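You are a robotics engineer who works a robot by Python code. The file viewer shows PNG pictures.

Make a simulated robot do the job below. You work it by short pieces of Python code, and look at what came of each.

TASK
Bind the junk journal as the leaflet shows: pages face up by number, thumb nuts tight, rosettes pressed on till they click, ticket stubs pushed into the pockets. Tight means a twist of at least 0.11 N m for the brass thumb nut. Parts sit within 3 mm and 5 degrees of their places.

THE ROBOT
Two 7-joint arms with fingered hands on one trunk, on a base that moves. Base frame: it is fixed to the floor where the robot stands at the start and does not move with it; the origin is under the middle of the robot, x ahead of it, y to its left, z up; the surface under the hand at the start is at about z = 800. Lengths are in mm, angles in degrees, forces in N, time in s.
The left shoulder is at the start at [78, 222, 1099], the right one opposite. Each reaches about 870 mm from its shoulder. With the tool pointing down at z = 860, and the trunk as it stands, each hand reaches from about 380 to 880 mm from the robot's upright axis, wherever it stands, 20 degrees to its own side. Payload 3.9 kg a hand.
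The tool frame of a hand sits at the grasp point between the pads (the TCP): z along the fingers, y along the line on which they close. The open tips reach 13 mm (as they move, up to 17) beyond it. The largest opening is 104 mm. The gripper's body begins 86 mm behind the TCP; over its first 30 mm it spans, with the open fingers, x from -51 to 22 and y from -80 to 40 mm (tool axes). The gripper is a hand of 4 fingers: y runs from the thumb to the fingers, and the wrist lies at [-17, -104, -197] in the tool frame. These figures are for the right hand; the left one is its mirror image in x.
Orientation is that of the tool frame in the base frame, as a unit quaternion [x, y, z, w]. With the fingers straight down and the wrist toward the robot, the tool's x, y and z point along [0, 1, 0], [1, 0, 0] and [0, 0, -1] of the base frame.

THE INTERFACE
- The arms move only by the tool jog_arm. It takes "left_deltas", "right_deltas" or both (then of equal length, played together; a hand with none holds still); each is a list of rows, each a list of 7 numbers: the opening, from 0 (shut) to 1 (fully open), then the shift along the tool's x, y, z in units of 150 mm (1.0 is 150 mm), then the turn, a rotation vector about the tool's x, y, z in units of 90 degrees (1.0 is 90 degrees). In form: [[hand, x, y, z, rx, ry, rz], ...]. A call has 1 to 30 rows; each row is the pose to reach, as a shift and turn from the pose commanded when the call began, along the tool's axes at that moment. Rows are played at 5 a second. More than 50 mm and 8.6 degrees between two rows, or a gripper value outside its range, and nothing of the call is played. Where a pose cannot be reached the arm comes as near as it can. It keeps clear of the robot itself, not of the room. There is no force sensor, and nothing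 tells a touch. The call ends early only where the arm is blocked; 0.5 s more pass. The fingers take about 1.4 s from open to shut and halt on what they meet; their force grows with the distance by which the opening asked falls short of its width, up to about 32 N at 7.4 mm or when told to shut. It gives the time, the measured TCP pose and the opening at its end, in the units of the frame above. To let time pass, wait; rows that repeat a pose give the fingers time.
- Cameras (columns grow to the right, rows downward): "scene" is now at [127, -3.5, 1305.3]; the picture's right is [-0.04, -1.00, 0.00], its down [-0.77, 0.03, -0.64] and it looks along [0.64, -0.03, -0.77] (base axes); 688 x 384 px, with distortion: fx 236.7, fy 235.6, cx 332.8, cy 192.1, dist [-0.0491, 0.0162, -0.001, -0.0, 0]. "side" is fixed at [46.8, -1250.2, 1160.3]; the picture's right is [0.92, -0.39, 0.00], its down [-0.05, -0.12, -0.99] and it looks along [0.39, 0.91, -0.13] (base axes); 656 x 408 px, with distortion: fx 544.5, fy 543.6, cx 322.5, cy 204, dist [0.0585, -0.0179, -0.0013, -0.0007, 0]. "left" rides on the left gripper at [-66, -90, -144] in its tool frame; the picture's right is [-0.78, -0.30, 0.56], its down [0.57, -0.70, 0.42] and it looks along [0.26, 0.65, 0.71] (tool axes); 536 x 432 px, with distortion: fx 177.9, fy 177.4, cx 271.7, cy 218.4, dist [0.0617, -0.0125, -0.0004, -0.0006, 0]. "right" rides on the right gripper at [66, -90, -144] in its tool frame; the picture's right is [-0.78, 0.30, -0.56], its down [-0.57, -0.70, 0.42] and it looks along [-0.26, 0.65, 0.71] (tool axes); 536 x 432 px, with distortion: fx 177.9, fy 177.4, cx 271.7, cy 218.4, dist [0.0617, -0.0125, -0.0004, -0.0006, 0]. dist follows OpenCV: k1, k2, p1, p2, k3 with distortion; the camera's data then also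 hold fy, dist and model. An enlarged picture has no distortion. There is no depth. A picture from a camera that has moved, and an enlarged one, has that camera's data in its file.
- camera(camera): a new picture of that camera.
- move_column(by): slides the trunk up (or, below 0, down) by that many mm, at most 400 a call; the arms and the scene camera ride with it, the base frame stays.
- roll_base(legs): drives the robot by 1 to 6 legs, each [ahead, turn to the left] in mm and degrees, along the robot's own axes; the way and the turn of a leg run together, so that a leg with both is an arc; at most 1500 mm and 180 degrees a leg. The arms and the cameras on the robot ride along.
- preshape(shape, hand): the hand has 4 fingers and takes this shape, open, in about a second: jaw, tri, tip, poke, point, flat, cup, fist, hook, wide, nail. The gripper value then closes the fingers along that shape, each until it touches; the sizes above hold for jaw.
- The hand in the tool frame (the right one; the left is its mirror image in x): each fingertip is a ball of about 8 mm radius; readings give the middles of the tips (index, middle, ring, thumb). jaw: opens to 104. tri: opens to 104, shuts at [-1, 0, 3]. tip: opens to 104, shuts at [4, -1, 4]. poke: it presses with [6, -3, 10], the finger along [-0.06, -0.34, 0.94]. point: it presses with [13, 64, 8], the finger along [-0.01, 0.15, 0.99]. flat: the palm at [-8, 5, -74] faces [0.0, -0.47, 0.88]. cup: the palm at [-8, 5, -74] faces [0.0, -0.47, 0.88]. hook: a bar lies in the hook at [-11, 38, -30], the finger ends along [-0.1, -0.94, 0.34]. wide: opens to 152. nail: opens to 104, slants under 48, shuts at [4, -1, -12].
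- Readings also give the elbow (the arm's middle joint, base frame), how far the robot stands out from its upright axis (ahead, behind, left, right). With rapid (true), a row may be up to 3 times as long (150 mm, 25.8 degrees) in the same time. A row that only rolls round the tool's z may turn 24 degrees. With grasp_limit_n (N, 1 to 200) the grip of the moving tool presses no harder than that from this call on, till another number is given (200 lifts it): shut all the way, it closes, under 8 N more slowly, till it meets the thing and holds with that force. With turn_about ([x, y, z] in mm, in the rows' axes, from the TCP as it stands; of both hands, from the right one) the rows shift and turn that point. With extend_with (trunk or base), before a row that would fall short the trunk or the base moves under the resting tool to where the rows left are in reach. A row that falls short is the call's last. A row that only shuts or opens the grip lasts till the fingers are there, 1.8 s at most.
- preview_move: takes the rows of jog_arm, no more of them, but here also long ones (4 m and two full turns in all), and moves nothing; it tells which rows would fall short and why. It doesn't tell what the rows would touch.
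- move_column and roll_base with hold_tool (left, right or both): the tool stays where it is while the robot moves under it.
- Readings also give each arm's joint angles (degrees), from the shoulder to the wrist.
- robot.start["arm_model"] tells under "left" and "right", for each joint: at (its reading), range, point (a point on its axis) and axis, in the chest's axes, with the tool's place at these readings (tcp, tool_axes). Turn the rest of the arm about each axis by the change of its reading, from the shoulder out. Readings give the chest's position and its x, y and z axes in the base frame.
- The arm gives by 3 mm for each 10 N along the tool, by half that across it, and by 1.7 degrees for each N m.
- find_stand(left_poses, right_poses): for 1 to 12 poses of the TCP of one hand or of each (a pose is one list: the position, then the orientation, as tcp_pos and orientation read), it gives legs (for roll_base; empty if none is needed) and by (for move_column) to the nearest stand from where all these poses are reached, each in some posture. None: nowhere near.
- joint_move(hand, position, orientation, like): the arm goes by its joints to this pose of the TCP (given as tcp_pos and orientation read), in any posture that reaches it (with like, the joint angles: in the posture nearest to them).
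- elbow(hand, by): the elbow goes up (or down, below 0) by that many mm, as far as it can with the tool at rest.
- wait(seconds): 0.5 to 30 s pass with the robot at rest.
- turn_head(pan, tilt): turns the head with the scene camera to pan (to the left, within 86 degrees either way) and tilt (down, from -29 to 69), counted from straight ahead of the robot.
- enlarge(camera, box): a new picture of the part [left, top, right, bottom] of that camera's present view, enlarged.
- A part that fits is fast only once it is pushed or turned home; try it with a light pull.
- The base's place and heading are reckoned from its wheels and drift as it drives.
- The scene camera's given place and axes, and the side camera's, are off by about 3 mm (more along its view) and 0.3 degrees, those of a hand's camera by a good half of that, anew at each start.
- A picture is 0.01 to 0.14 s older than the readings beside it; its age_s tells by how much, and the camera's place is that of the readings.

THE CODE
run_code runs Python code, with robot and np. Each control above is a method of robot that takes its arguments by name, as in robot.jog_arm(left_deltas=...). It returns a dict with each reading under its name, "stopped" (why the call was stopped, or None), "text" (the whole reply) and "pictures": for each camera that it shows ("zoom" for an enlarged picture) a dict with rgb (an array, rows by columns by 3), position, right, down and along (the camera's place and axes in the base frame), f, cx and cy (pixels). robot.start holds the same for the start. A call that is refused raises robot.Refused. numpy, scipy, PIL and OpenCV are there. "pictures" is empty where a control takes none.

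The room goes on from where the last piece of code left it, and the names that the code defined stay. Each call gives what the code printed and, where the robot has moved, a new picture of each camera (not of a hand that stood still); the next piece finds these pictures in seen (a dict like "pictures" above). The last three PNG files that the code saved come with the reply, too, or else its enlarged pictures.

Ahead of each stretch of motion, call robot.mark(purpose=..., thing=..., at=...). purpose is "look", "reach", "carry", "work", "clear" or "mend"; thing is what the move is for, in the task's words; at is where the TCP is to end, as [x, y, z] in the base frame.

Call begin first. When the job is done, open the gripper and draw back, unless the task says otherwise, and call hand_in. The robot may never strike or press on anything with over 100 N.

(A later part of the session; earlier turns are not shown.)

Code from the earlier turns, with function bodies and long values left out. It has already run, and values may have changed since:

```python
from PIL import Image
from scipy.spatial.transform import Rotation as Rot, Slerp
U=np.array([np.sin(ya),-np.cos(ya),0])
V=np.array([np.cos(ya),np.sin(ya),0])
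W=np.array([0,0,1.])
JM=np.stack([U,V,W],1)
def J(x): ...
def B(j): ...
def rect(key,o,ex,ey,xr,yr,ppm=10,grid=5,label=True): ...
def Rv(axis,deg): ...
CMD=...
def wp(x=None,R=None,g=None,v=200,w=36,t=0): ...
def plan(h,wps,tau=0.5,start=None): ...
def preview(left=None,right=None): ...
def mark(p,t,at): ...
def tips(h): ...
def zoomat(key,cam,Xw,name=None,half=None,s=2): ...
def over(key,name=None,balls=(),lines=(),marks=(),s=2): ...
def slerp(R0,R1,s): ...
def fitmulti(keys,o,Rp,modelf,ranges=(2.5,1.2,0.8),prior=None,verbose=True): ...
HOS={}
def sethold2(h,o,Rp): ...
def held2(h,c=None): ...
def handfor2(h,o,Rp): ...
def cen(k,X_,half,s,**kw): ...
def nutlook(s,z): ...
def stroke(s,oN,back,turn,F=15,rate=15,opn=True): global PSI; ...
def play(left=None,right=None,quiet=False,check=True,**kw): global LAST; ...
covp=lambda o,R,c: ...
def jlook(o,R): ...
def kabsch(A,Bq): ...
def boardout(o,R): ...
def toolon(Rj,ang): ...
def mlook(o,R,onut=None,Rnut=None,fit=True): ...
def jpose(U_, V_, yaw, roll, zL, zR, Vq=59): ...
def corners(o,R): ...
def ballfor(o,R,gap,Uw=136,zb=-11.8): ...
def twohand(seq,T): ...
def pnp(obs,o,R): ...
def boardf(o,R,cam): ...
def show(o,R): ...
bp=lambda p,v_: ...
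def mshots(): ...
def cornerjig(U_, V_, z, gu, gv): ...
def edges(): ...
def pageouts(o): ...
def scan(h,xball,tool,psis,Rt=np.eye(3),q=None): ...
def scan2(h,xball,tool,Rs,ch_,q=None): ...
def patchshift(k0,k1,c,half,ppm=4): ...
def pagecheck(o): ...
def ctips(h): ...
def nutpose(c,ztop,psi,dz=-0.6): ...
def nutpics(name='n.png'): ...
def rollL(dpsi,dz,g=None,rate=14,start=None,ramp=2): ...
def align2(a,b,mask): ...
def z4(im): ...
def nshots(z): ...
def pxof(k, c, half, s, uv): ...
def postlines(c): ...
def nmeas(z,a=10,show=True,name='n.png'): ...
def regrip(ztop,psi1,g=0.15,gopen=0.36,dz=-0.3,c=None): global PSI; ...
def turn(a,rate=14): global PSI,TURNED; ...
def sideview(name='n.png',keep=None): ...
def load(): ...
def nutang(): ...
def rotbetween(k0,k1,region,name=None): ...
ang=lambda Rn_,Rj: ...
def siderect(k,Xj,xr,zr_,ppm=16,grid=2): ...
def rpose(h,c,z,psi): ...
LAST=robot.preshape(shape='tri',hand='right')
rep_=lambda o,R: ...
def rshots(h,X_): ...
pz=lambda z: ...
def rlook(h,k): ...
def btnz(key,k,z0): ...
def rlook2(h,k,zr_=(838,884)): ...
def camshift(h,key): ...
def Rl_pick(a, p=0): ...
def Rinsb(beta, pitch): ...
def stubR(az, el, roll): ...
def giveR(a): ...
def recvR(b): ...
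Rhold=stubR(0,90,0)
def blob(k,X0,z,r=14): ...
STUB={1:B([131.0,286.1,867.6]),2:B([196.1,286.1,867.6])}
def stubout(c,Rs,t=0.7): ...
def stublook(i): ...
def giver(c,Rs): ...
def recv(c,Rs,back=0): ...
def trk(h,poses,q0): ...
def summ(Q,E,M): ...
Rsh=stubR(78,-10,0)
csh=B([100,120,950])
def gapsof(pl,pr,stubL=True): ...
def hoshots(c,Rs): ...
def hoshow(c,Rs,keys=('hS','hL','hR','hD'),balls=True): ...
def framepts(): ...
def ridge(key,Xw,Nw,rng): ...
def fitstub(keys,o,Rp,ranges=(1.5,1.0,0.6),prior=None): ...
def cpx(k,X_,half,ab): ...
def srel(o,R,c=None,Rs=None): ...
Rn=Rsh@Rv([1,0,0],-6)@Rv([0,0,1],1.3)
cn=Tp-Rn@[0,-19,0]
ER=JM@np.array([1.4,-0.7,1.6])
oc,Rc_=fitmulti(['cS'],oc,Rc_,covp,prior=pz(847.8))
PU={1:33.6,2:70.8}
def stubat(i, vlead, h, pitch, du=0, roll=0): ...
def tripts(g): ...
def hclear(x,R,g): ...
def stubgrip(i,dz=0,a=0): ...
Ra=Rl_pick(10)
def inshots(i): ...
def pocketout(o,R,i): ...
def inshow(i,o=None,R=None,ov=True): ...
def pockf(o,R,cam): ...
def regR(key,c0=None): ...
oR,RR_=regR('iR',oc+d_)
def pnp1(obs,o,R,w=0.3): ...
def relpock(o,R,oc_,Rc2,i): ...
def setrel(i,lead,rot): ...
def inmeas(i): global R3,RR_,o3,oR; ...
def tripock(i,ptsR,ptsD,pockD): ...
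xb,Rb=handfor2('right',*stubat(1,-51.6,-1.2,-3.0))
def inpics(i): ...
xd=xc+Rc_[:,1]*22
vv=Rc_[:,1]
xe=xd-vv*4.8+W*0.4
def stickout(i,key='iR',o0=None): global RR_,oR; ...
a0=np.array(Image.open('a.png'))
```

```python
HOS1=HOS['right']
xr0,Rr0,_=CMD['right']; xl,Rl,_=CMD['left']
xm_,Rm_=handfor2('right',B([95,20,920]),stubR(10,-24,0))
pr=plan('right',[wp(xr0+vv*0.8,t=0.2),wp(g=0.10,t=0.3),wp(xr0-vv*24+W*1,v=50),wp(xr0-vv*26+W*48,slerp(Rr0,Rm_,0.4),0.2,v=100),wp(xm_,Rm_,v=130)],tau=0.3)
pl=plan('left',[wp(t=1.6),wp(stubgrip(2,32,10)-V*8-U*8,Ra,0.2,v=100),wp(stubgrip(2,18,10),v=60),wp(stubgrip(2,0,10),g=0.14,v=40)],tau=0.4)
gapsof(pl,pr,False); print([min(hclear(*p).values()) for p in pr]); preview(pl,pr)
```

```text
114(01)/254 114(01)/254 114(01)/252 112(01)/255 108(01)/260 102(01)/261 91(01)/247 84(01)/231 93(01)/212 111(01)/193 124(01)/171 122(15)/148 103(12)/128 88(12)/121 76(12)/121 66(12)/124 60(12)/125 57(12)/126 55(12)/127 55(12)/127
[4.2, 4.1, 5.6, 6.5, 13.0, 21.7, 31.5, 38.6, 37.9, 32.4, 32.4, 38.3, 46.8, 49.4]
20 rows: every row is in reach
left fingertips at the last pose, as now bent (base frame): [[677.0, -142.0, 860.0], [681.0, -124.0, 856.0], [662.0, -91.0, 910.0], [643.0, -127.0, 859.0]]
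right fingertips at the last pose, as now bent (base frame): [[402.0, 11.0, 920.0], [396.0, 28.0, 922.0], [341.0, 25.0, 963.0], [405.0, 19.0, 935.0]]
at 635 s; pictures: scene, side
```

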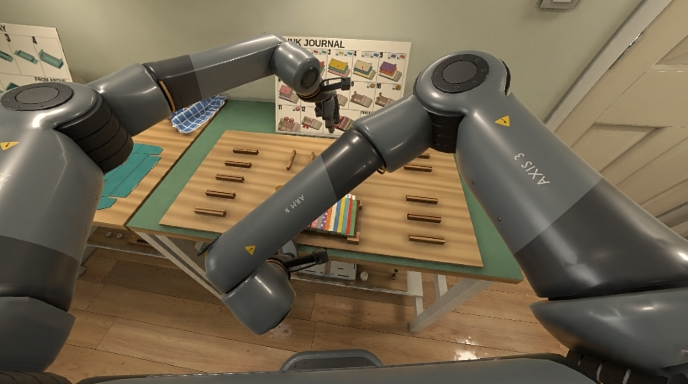

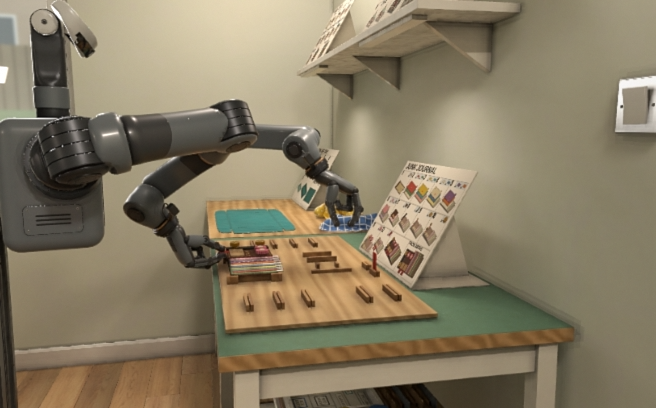

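```python
mark('clear','first ticket stub',xm_)
play(right=[(xr0+vv*0.8,Rr0,0.0)],quiet=True); play(right=[(xr0+vv*0.8,Rr0,0.10)],quiet=True)
pr=plan('right',[wp(xr0-vv*24+W*1,v=50),wp(xr0-vv*26+W*48,slerp(Rr0,Rm_,0.4),0.2,v=100),wp(xm_,Rm_,v=130)],tau=0.3)
pl=plan('left',[wp(t=1.1),wp(stubgrip(2,32,10)-V*8-U*8,Ra,0.2,v=100),wp(stubgrip(2,18,10),v=60),wp(stubgrip(2,0,10),g=0.14,v=40)],tau=0.4)
mark('reach','second ticket stub',stubgrip(2,0,10))
play(left=pl,right=pr)
stublook(2); print(LAST['left_fingertips'])
zoomat('jD','side',[B([34,-80,850]),B([70,50,850])],'b.png')
```

```text
left J [198.04 284.68 861.4 ] err [ 1.09 -1.72 -0.11] rot [-0.19 -0.13  0.03] gap 15.8 q [  88.   12.  -80.   33.  -97.   47. -146.]
right J [101.11   0.28 928.7 ] err [ 1.26 -0.03  1.06] rot [ 0.53 -0.07 -0.1 ] gap 18.2 q [  97.   55.  -84.  121. -101.   67.   71.]
t 640.4 chest [-59.3, -0.3, 1096.5] stopped None
[[206.48 298.78 859.  ]
 [187.1  298.76 855.44]
 [198.66 269.27 859.12]]
[[-7.9, 14.1, 3.8], [11.8, 14.1, 3.9], [29.9, -7.6, -54.0], [-0.2, -15.4, 2.4]]
at 640 s; pictures: scene, right, left, side, a.png, b.png
```

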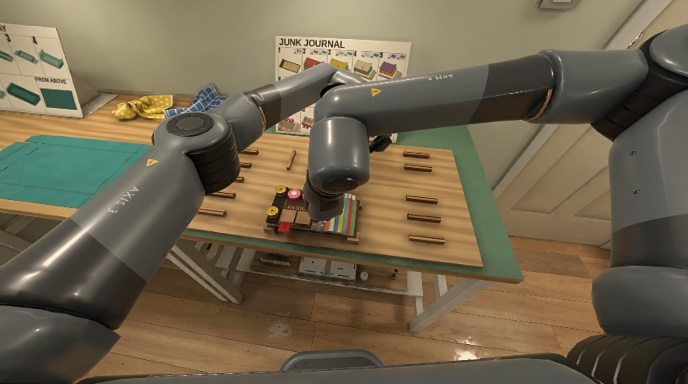

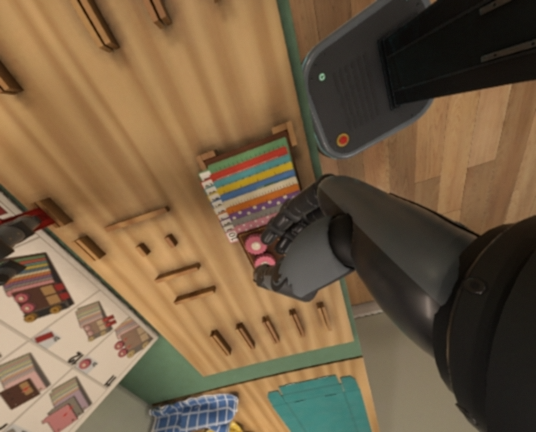

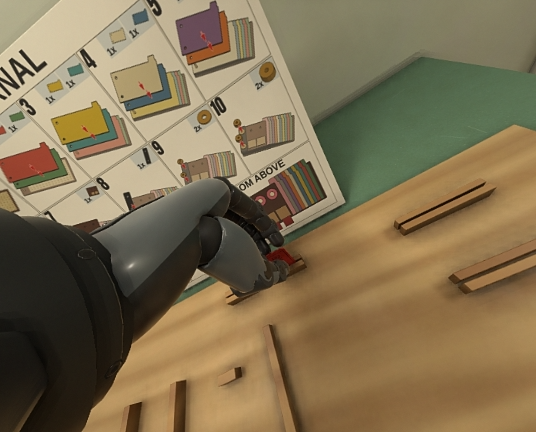

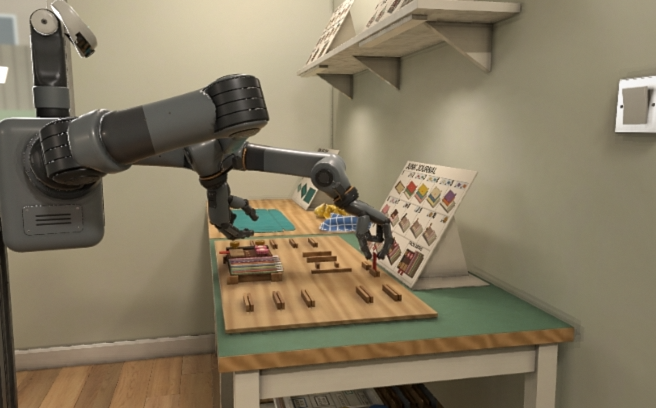

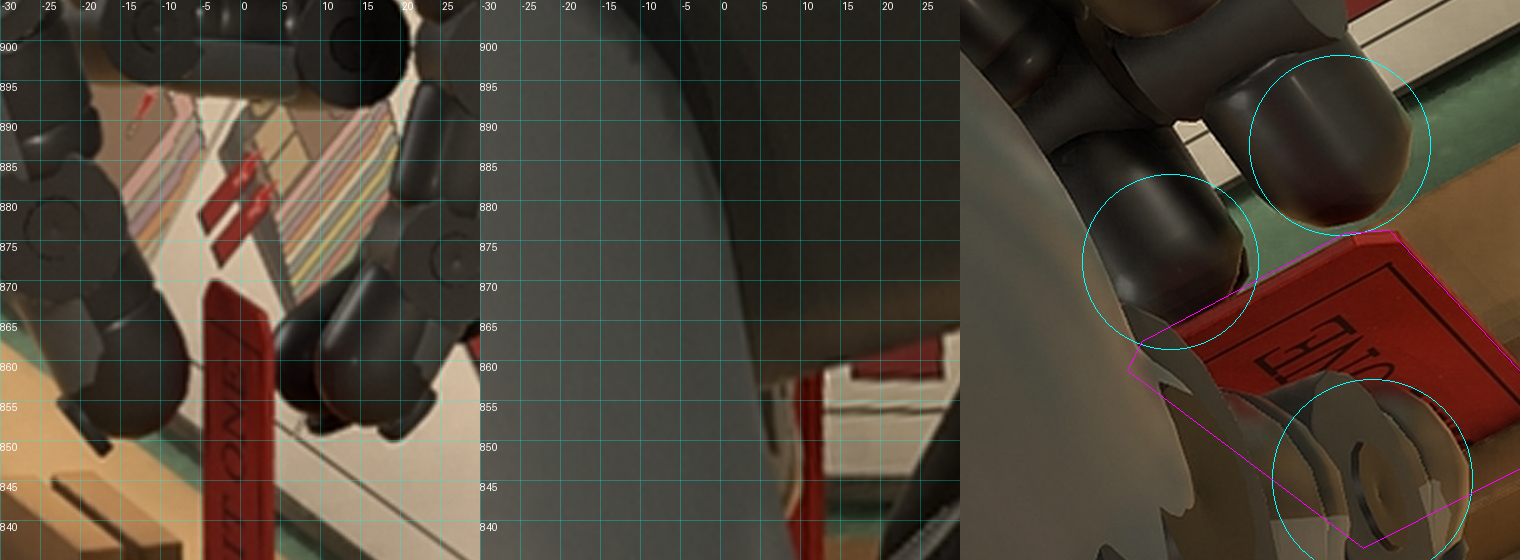

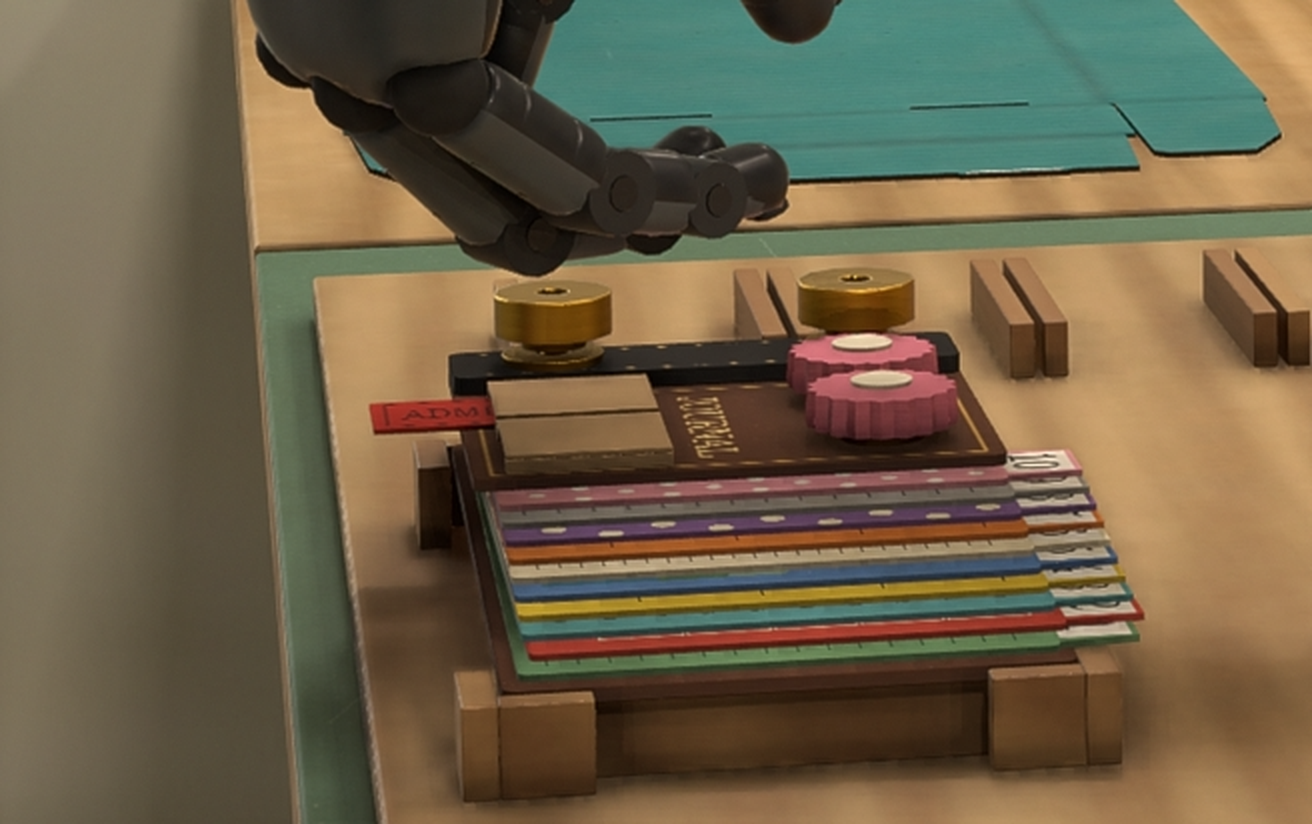

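```python
play(left=[(stubgrip(2,0,10),Ra,0.0)],grasp_limit_n=8,quiet=True); print(LAST['left_fingertips'])
sethold2('left',STUB[2]-W*28,Rhold)
tp=np.array(LAST['left_fingertips']); assert (tp[0,1]-tp[3,1]>9)&(tp[1,1]-tp[3,1]>9)&(abs(tp[3,0])<5)
xg_h,Rg_h=handfor2('left',csh,Rsh)
mark('carry','second ticket stub',xg_h)
play(left=plan('left',[wp(stubgrip(2,24,10),v=40)],tau=0.3)); print(LAST['left_fingertips'])
c,Rs=held2('left')
zoomat('kD','side',[c-W*35,c+W*45]); zoomat('kL','left',stubout(c,Rs)[0])
Image.fromarray(np.hstack([siderect('kD',J(STUB[2]),(-30,30),(830,900),ppm=8,grid=5),cen('kL',c,280,2,lines=stubout(c,Rs))])).save('a.png')
x0=CMD['left'][0]
xs_,Rs_=recv(cn,Rn,30); xs_=xs_-ER
pl=plan('left',[wp(x0+W*22-V*10-U*10,v=80),wp(xg_h,Rg_h,v=150,w=40)],tau=0.6)
xv2,Rv2=handfor2('right',B([160,70,935]),stubR(25,-28,0))
pr=plan('right',[wp(xv2,Rv2,v=60,w=20),wp(xs_+U*20,slerp(Rv2,Rs_,0.9),v=120,w=32),wp(xs_,Rs_,v=45,w=30)],tau=0.6)
gapsof(pl,pr); print(summ(*trk('right',pr,LAST['right_joint angles'])),summ(*trk('left',pl,LAST['left_joint angles']))); preview(pl,pr)
```

```text
[[-6.5, 3.9, 4.7], [10.9, 5.1, 4.5], [30.5, -7.1, -59.8], [0.1, -8.7, 1.3]]
left J [197.69 285.43 886.1 ] err [ 0.74 -0.97  0.59] rot [-0.11 -0.19  0.12] gap 0.0 q [  90.   14.  -79.   34.  -96.   49. -145.]
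t 643.4 chest [-59.4, -0.3, 1096.5] stopped None
[[-6.5, 3.9, 4.7], [11.0, 3.0, 3.1], [29.9, -5.2, -63.1], [-1.0, -9.7, 2.8]]
64(12)/124/297 71(12)/119/289 82(12)/115/273 95(12)/117/252 107(15)/127/229 119(15)/141/207 132(15)/145/185 142(55)/142/164 133(55)/134/143 125(55)/120/122 118(55)/104/101 112(55)/89/80 109(55)/76/60 109(55)/66/43 113(55)/59/29 119(55)/56/23 125(55)/55/25 128(55)/54/24 127(55)/52/21 125(55)/49/19 124(55)/48/18
err 0.0 marg 22 minq6 56 maxstep 11 end [70, 66, -70, 86, -53, 68, -61] err 0.0 marg 26 minq6 48 maxstep 4 end [56, 48, -59, 67, -41, 74, -90]
21 rows: every row is in reach
left fingertips at the last pose, as now bent (base frame): [[531.0, 9.0, 943.0], [514.0, 15.0, 943.0], [510.0, 84.0, 941.0], [525.0, 14.0, 956.0]]
right fingertips at the last pose, as now bent (base frame): [[517.0, -57.0, 943.0], [498.0, -56.0, 945.0], [481.0, -105.0, 986.0], [513.0, -48.0, 980.0]]
at 643 s; pictures: scene, left, side, a.png
```

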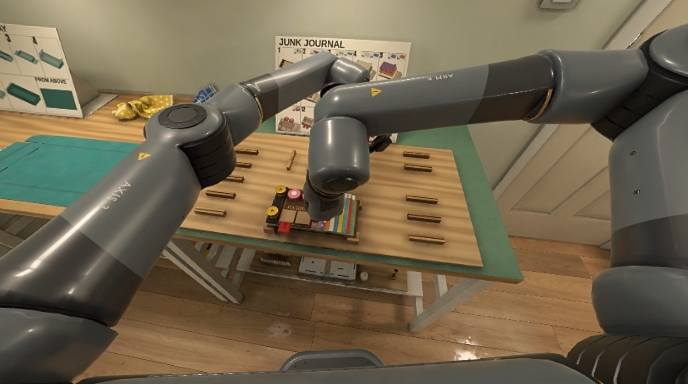

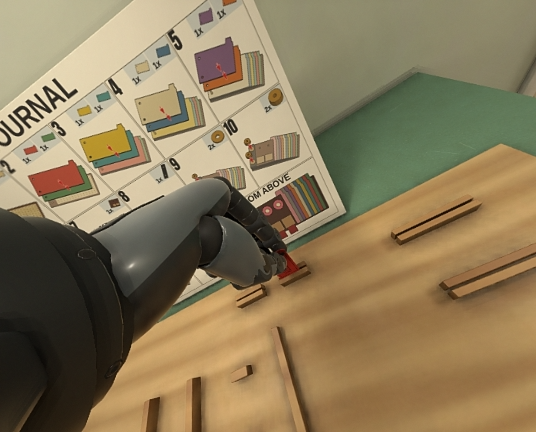

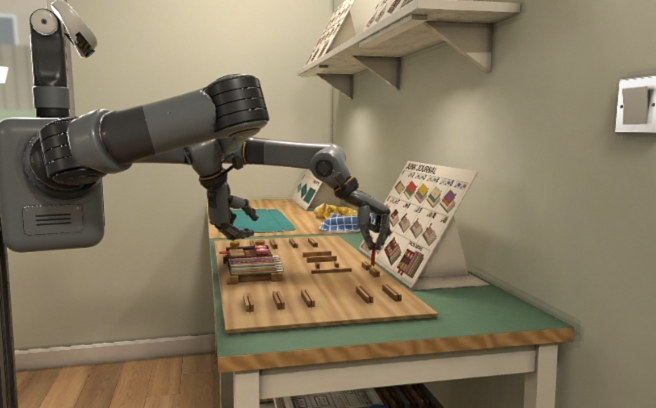

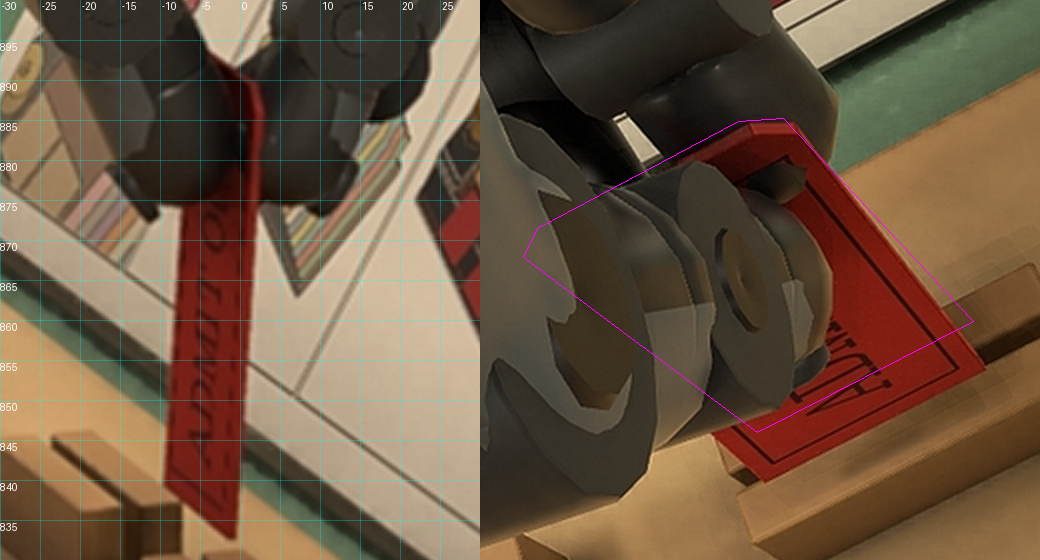

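```python
play(left=pl,right=pr,grasp_limit_n=6); print(LAST['left_fingertips'],LAST['right_fingertips'])
o0=csh+Rsh@[0,-1.5,2]; R0_=Rsh@Rot.from_rotvec(np.radians([-4.5,4,0.5])).as_matrix()
hoshots(o0,R0_); hoshow(o0,R0_,keys=('hS','hL','hR'))
```

```text
left J [ 79.83 125.21 946.4 ] err [ 0.7 -0.1  0.5] rot [-0.05 -0.31 -0.24] gap 0.0 q [ 53.  46. -53.  66. -47.  77. -88.]
right J [151.19 124.16 961.5 ] err [ 0.4  -0.52  0.22] rot [ 0.05 -0.14 -0.29] gap 18.2 q [ 72.  67. -72.  87. -52.  66. -61.]
t 647.8 chest [-59.7, -0.7, 1102.1] stopped None
[[-6.6, 4.9, 3.7], [11.2, 4.8, 4.0], [29.7, -3.9, -64.5], [0.2, -9.1, 1.8]] [[8.4, 18.1, 5.2], [-11.0, 17.9, 3.9], [-29.6, -7.0, -54.2], [-1.0, -18.3, 2.6]]
at 648 s; pictures: scene, right, left, side, a.png
```

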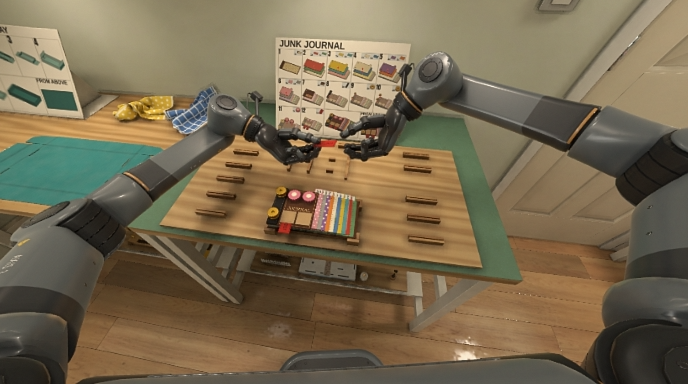

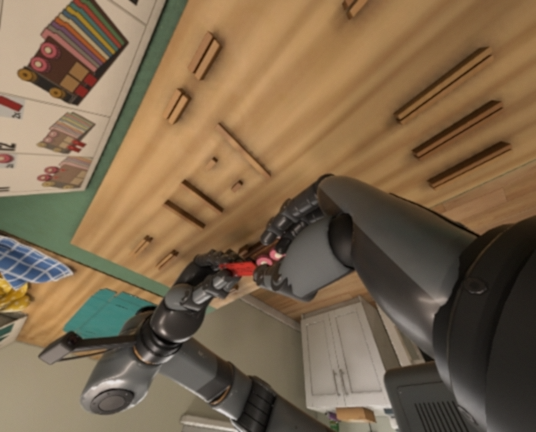

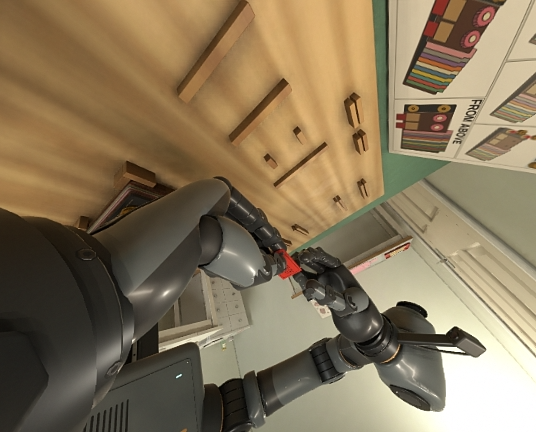

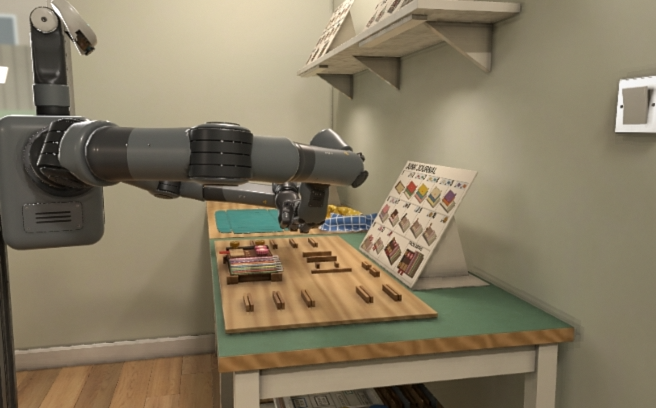

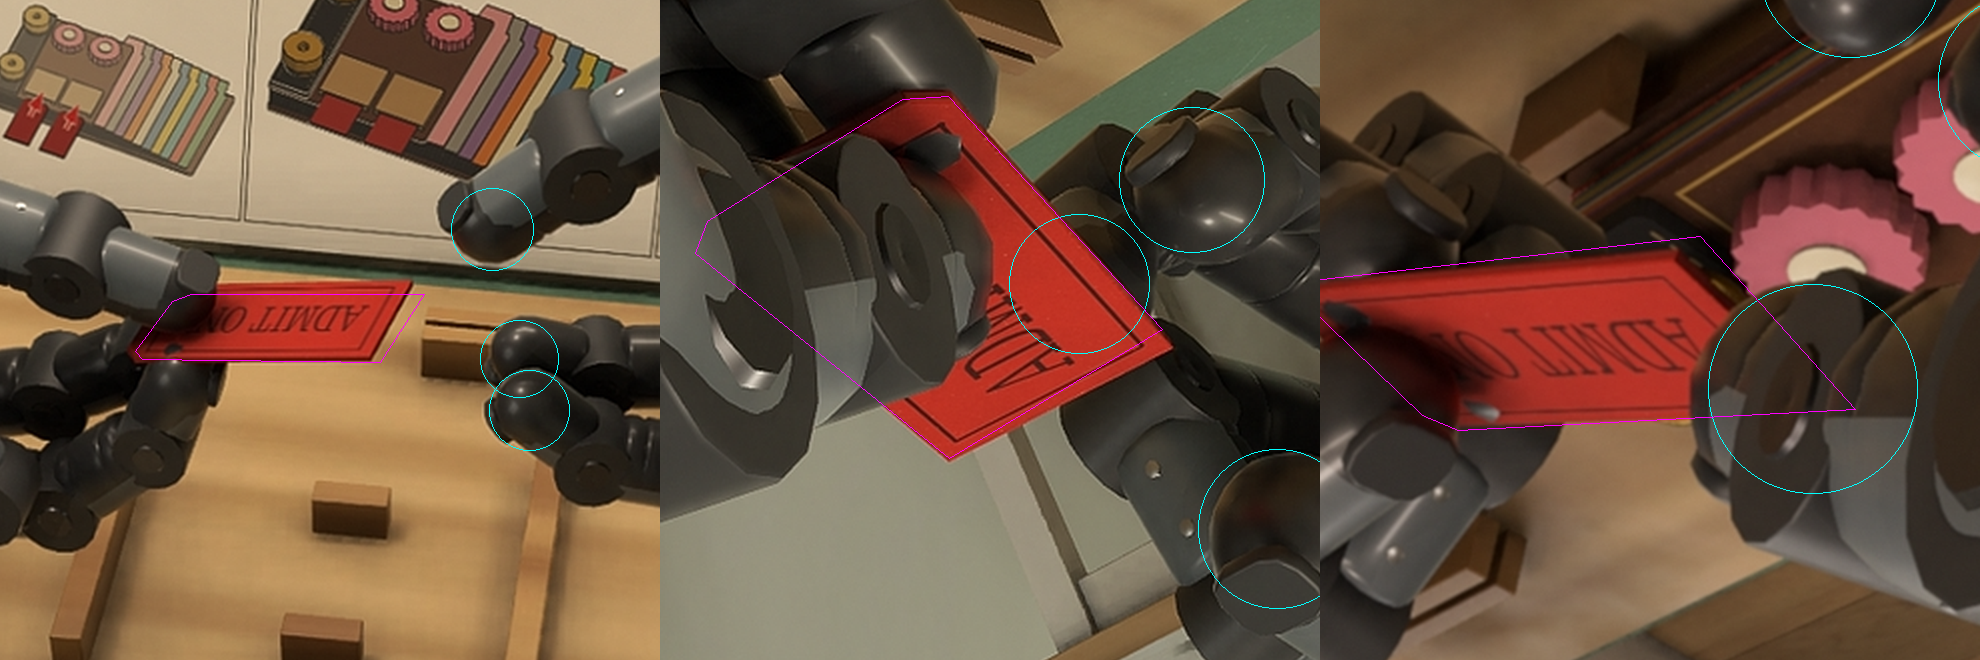

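```python
Xc=o0-R0_[:,1]*12; f=lambda k,ab: cpx(k,Xc,330,ab)
obs=[('hS',(12.65,-28,.7),f('hS',(411,281))),('hS',(-12.65,-28,.7),f('hS',(371,356))),
     ('hL',(12.65,-28,.7),f('hL',(511,349))),('hL',(-12.65,-28,.7),f('hL',(289,461))),('hL',(12.65,25,.7),f('hL',(287,102))),('hL',(9.65,28,.7),f('hL',(244,102))),
     ('hR',(12.65,-28,.7),f('hR',(352,260)))]
oS,RS=pnp(obs,o0,R0_); srel(oS,RS)
for ks in (['hL'],['hR']):
    o1,R1=fitstub(ks,oS,RS); srel(o1,R1)
zoomat('cS','scene',[B([-14,-75,848]),B([-14,60,860]),B([95,60,848]),B([95,-75,848])])
oc,Rc_=fitmulti(['cS'],oc,Rc_,covp,prior=pz(847.8)); rep_(oc,Rc_)
over('cS','b.png',lines=stubout(oc+Rc_@[33.7,-45.7,1.0],Rc_))
hoshow(oS,RS,keys=('hS','hL','hR'))
```

```text
[ 2.7  0.8  0.8  1.  -0.3 -3.   0.3  0.5  2.2 -0.4 -1.9  0.3 -0.6  3. ]
  off [0.33 0.28 3.25] rot [-5.66  0.25  0.74]
 fit [('hL', 41, 0.0)]
  off [-0.04 -1.58  2.24] rot [-5.29 -0.18  0.34]
 fit [('hR', 40, 0.0)]
  off [-3.01  4.26  0.22] rot [-6.02 -0.01  1.11]
 fit [('cS', 98, 0.1)]
[  0.83  -0.75 847.8 ] [-0.02 -0.    0.02]
at 648 s; pictures: b.png, a.png
```

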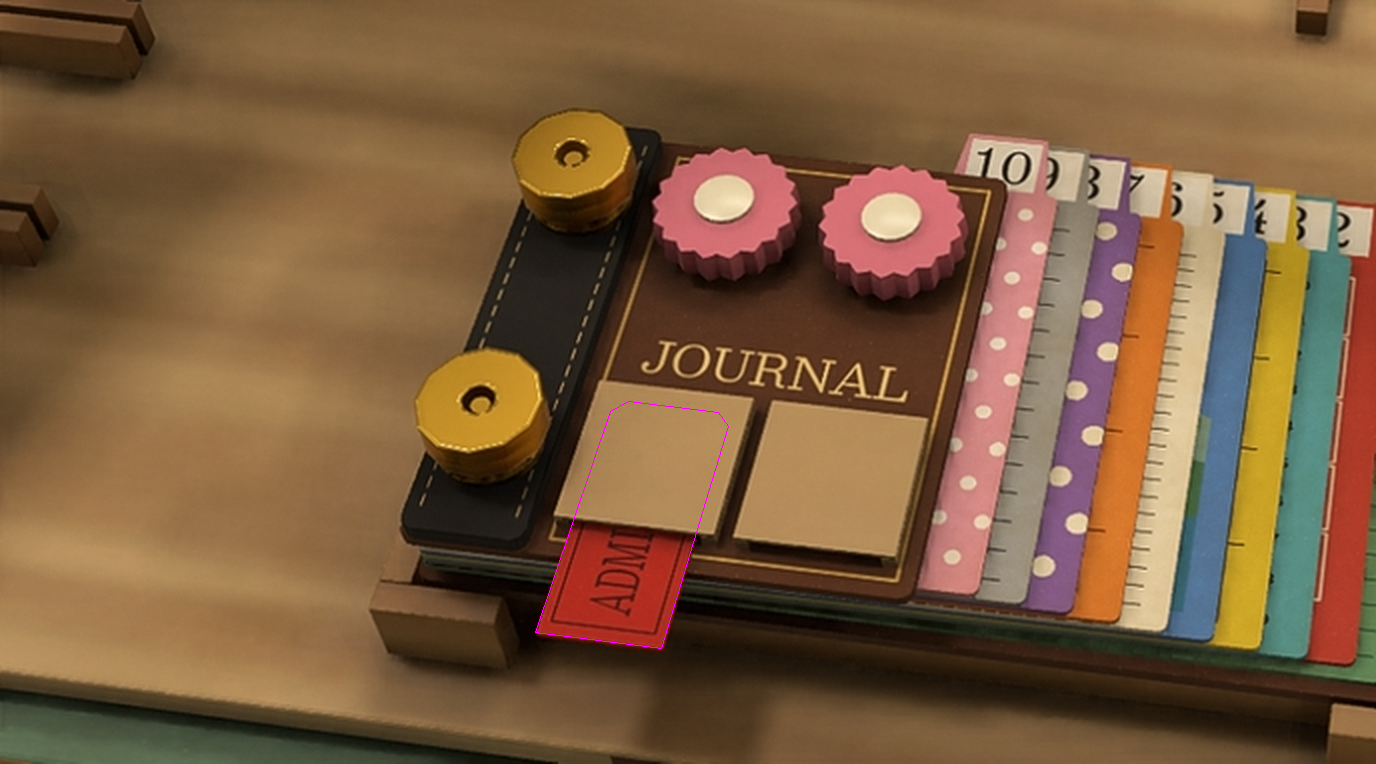

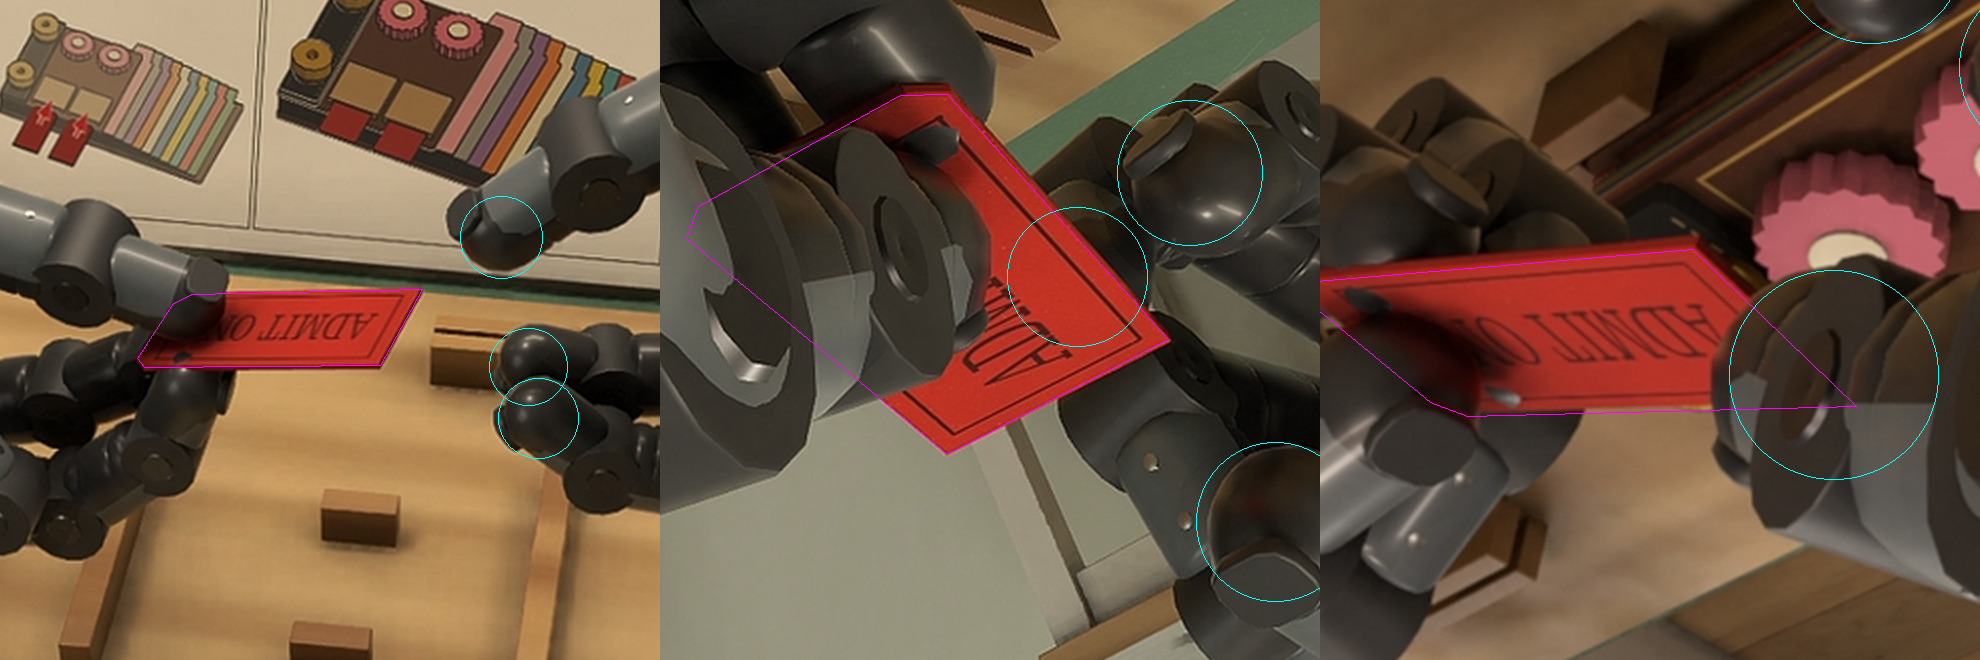

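```python
BETA=12; b=np.radians(BETA)
RCV=np.array([0,-21.0,-0.5])+2*np.array([np.cos(b),np.sin(b),0])-4*np.array([-np.sin(b),np.cos(b),0]); print(RCV)
Rn=RS@Rv([1,0,0],-2.5)@Rv([0,1,0],-3); Tp=oS+RS@[0,-21,0]; cn=Tp-Rn@[0,-21,0]
xr_,Rr_=recv(cn,Rn); xr_=xr_-JM@np.array([0,-0.5,0.5])
mark('reach','second ticket stub',xr_)
play(right=plan('right',[wp(xr_-Rr_[:,2]*16,Rr_,0.17,v=50),wp(xr_,g=0.11,v=35)],tau=0.3))
hoshots(oS,RS); tp=tips('right')[[0,1,3]]; print((tp-oS)@RS)
hoshow(oS,RS,keys=('hS','hL','hR'))
```

```text
[  2.79 -24.5   -0.5 ]
right J [123.62 118.19 961.  ] err [ 0.62 -0.96  1.95] rot [ 0.22 -0.28  0.  ] gap 13.3 q [ 76.  67. -74.  94. -61.  58. -46.]
t 649.3 chest [-59.9, -0.6, 1102.1] stopped None
[[ 10.02 -21.09 -12.32]
 [ -9.11 -24.93 -12.52]
 [  1.19 -23.5   14.47]]
at 649 s; pictures: scene, right, side, a.png
```

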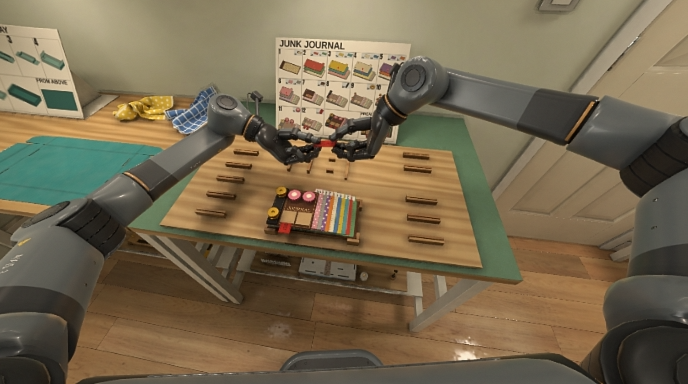

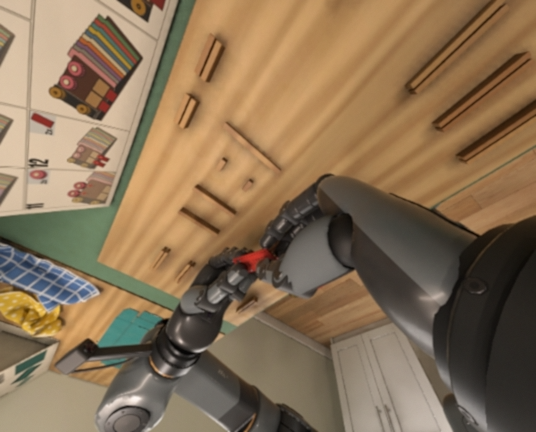

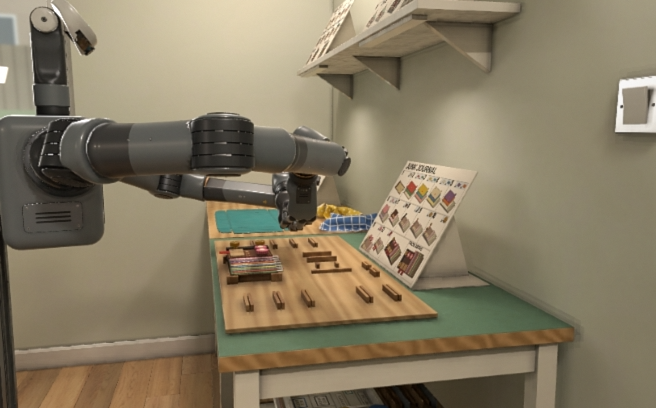

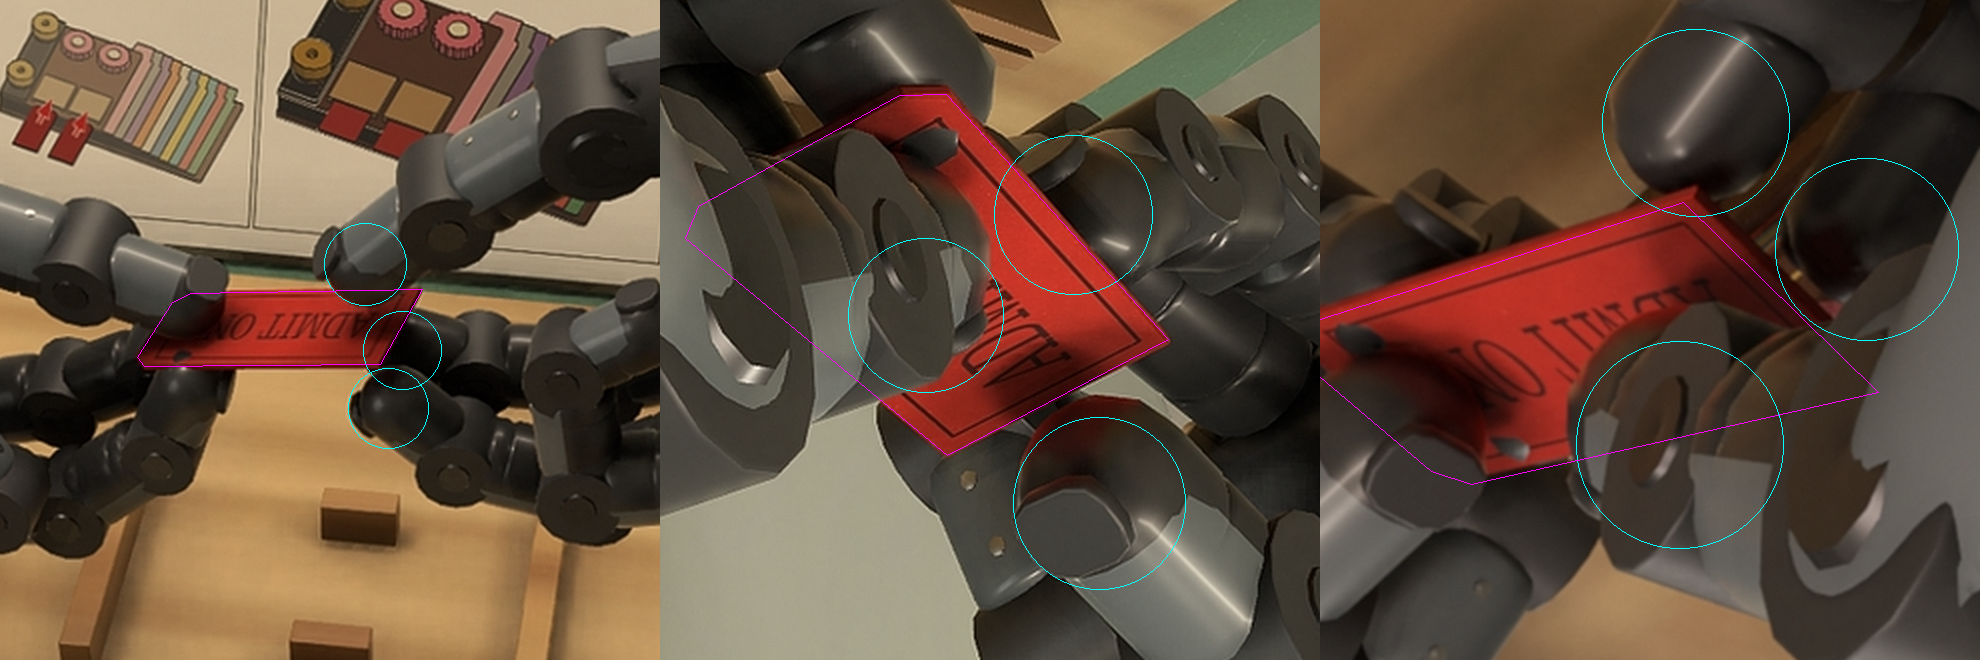

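```python
xr2_=xr_+RS@[-0.3,1.3,-0.6]
play(right=[(xr2_,Rr_,0.075)],quiet=True)
play(right=[(xr2_,Rr_,0.0)],grasp_limit_n=6,quiet=True); print(LAST['right_fingertips'])
hoshots(oS,RS); o1,R1=fitstub(['hL'],oS,RS); srel(o1,R1); tp=tips('right')[[0,1,3]]; print((tp-oS)@RS)
hoshow(oS,RS,keys=('hS','hL','hR'))
```

```text
[[6.9, 6.2, 4.1], [-10.7, 6.4, 4.2], [-30.6, -6.5, -55.0], [0.3, -8.4, 2.7]]
 fit [('hL', 32, 0.0)]
  off [-2.19 -9.25 -1.21] rot [-7.22  5.98 -0.12]
[[  8.2  -18.95  -6.46]
 [ -9.01 -22.49  -7.46]
 [  1.2  -20.96   7.88]]
at 651 s; pictures: scene, right, side, a.png
```

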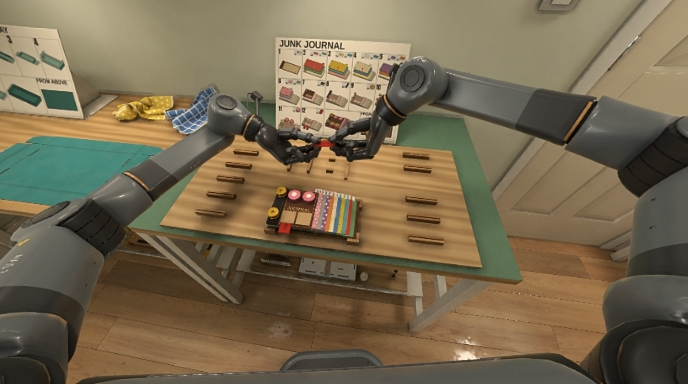

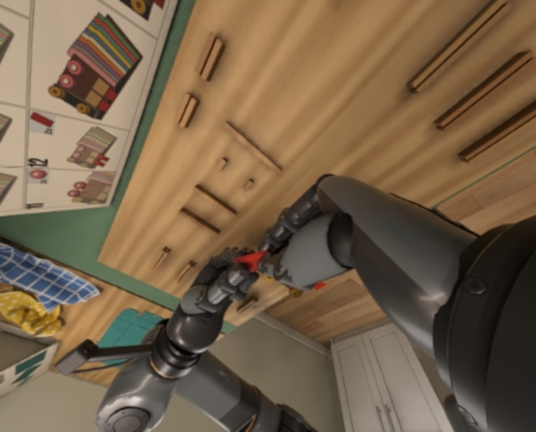

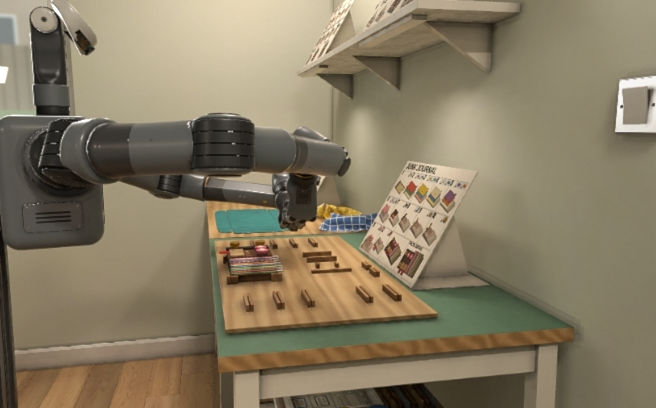

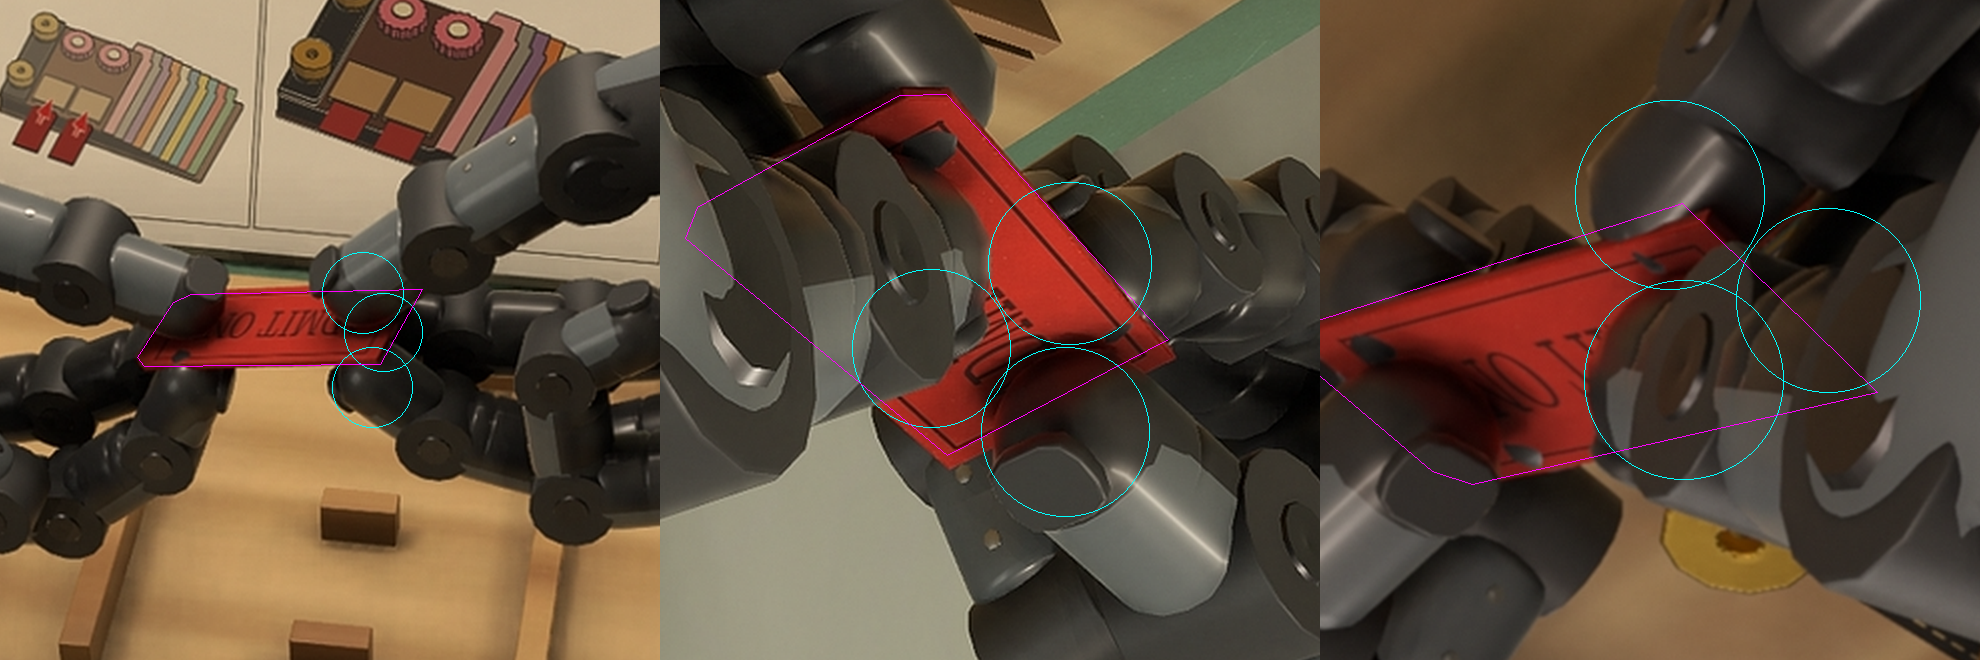

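```python
mark('carry','second ticket stub',B([75,-108,858]))
xl,Rl,_=CMD['left']
pl=[(xl,Rl,0.0)]+plan('left',[wp(xl,g=0.18,t=0.4),wp(xl-Rl[:,2]*30,v=70)],tau=0.25)
play(left=pl,right=[tuple(CMD['right'])]*len(pl),grasp_limit_n=6); print(LAST['right_fingertips'])
o1=oS+RS@[0,0,0.6]; R1=RS@Rot.from_rotvec(np.radians([-1,4,0])).as_matrix()
hoshots(o1,R1); hoshow(o1,R1,keys=('hS','hL','hR'),balls=False)
```

```text
left J [ 48.85 126.42 941.4 ] err [-0.73  0.16  0.63] rot [ 0.02 -0.15 -0.32] gap 19.2 q [ 53.  47. -52.  64. -46.  80. -91.]
right J [122.54 117.98 959.4 ] err [ 0.66 -1.08  1.28] rot [ 0.23 -0.35  0.01] gap 0.0 q [ 76.  66. -74.  93. -61.  58. -46.]
t 653.1 chest [-59.8, -0.6, 1102.1] stopped None
[[6.9, 6.2, 4.1], [-10.9, 4.8, 4.7], [-30.0, -4.1, -64.4], [-0.4, -8.3, 2.5]]
at 653 s; pictures: scene, left, side, a.png
```

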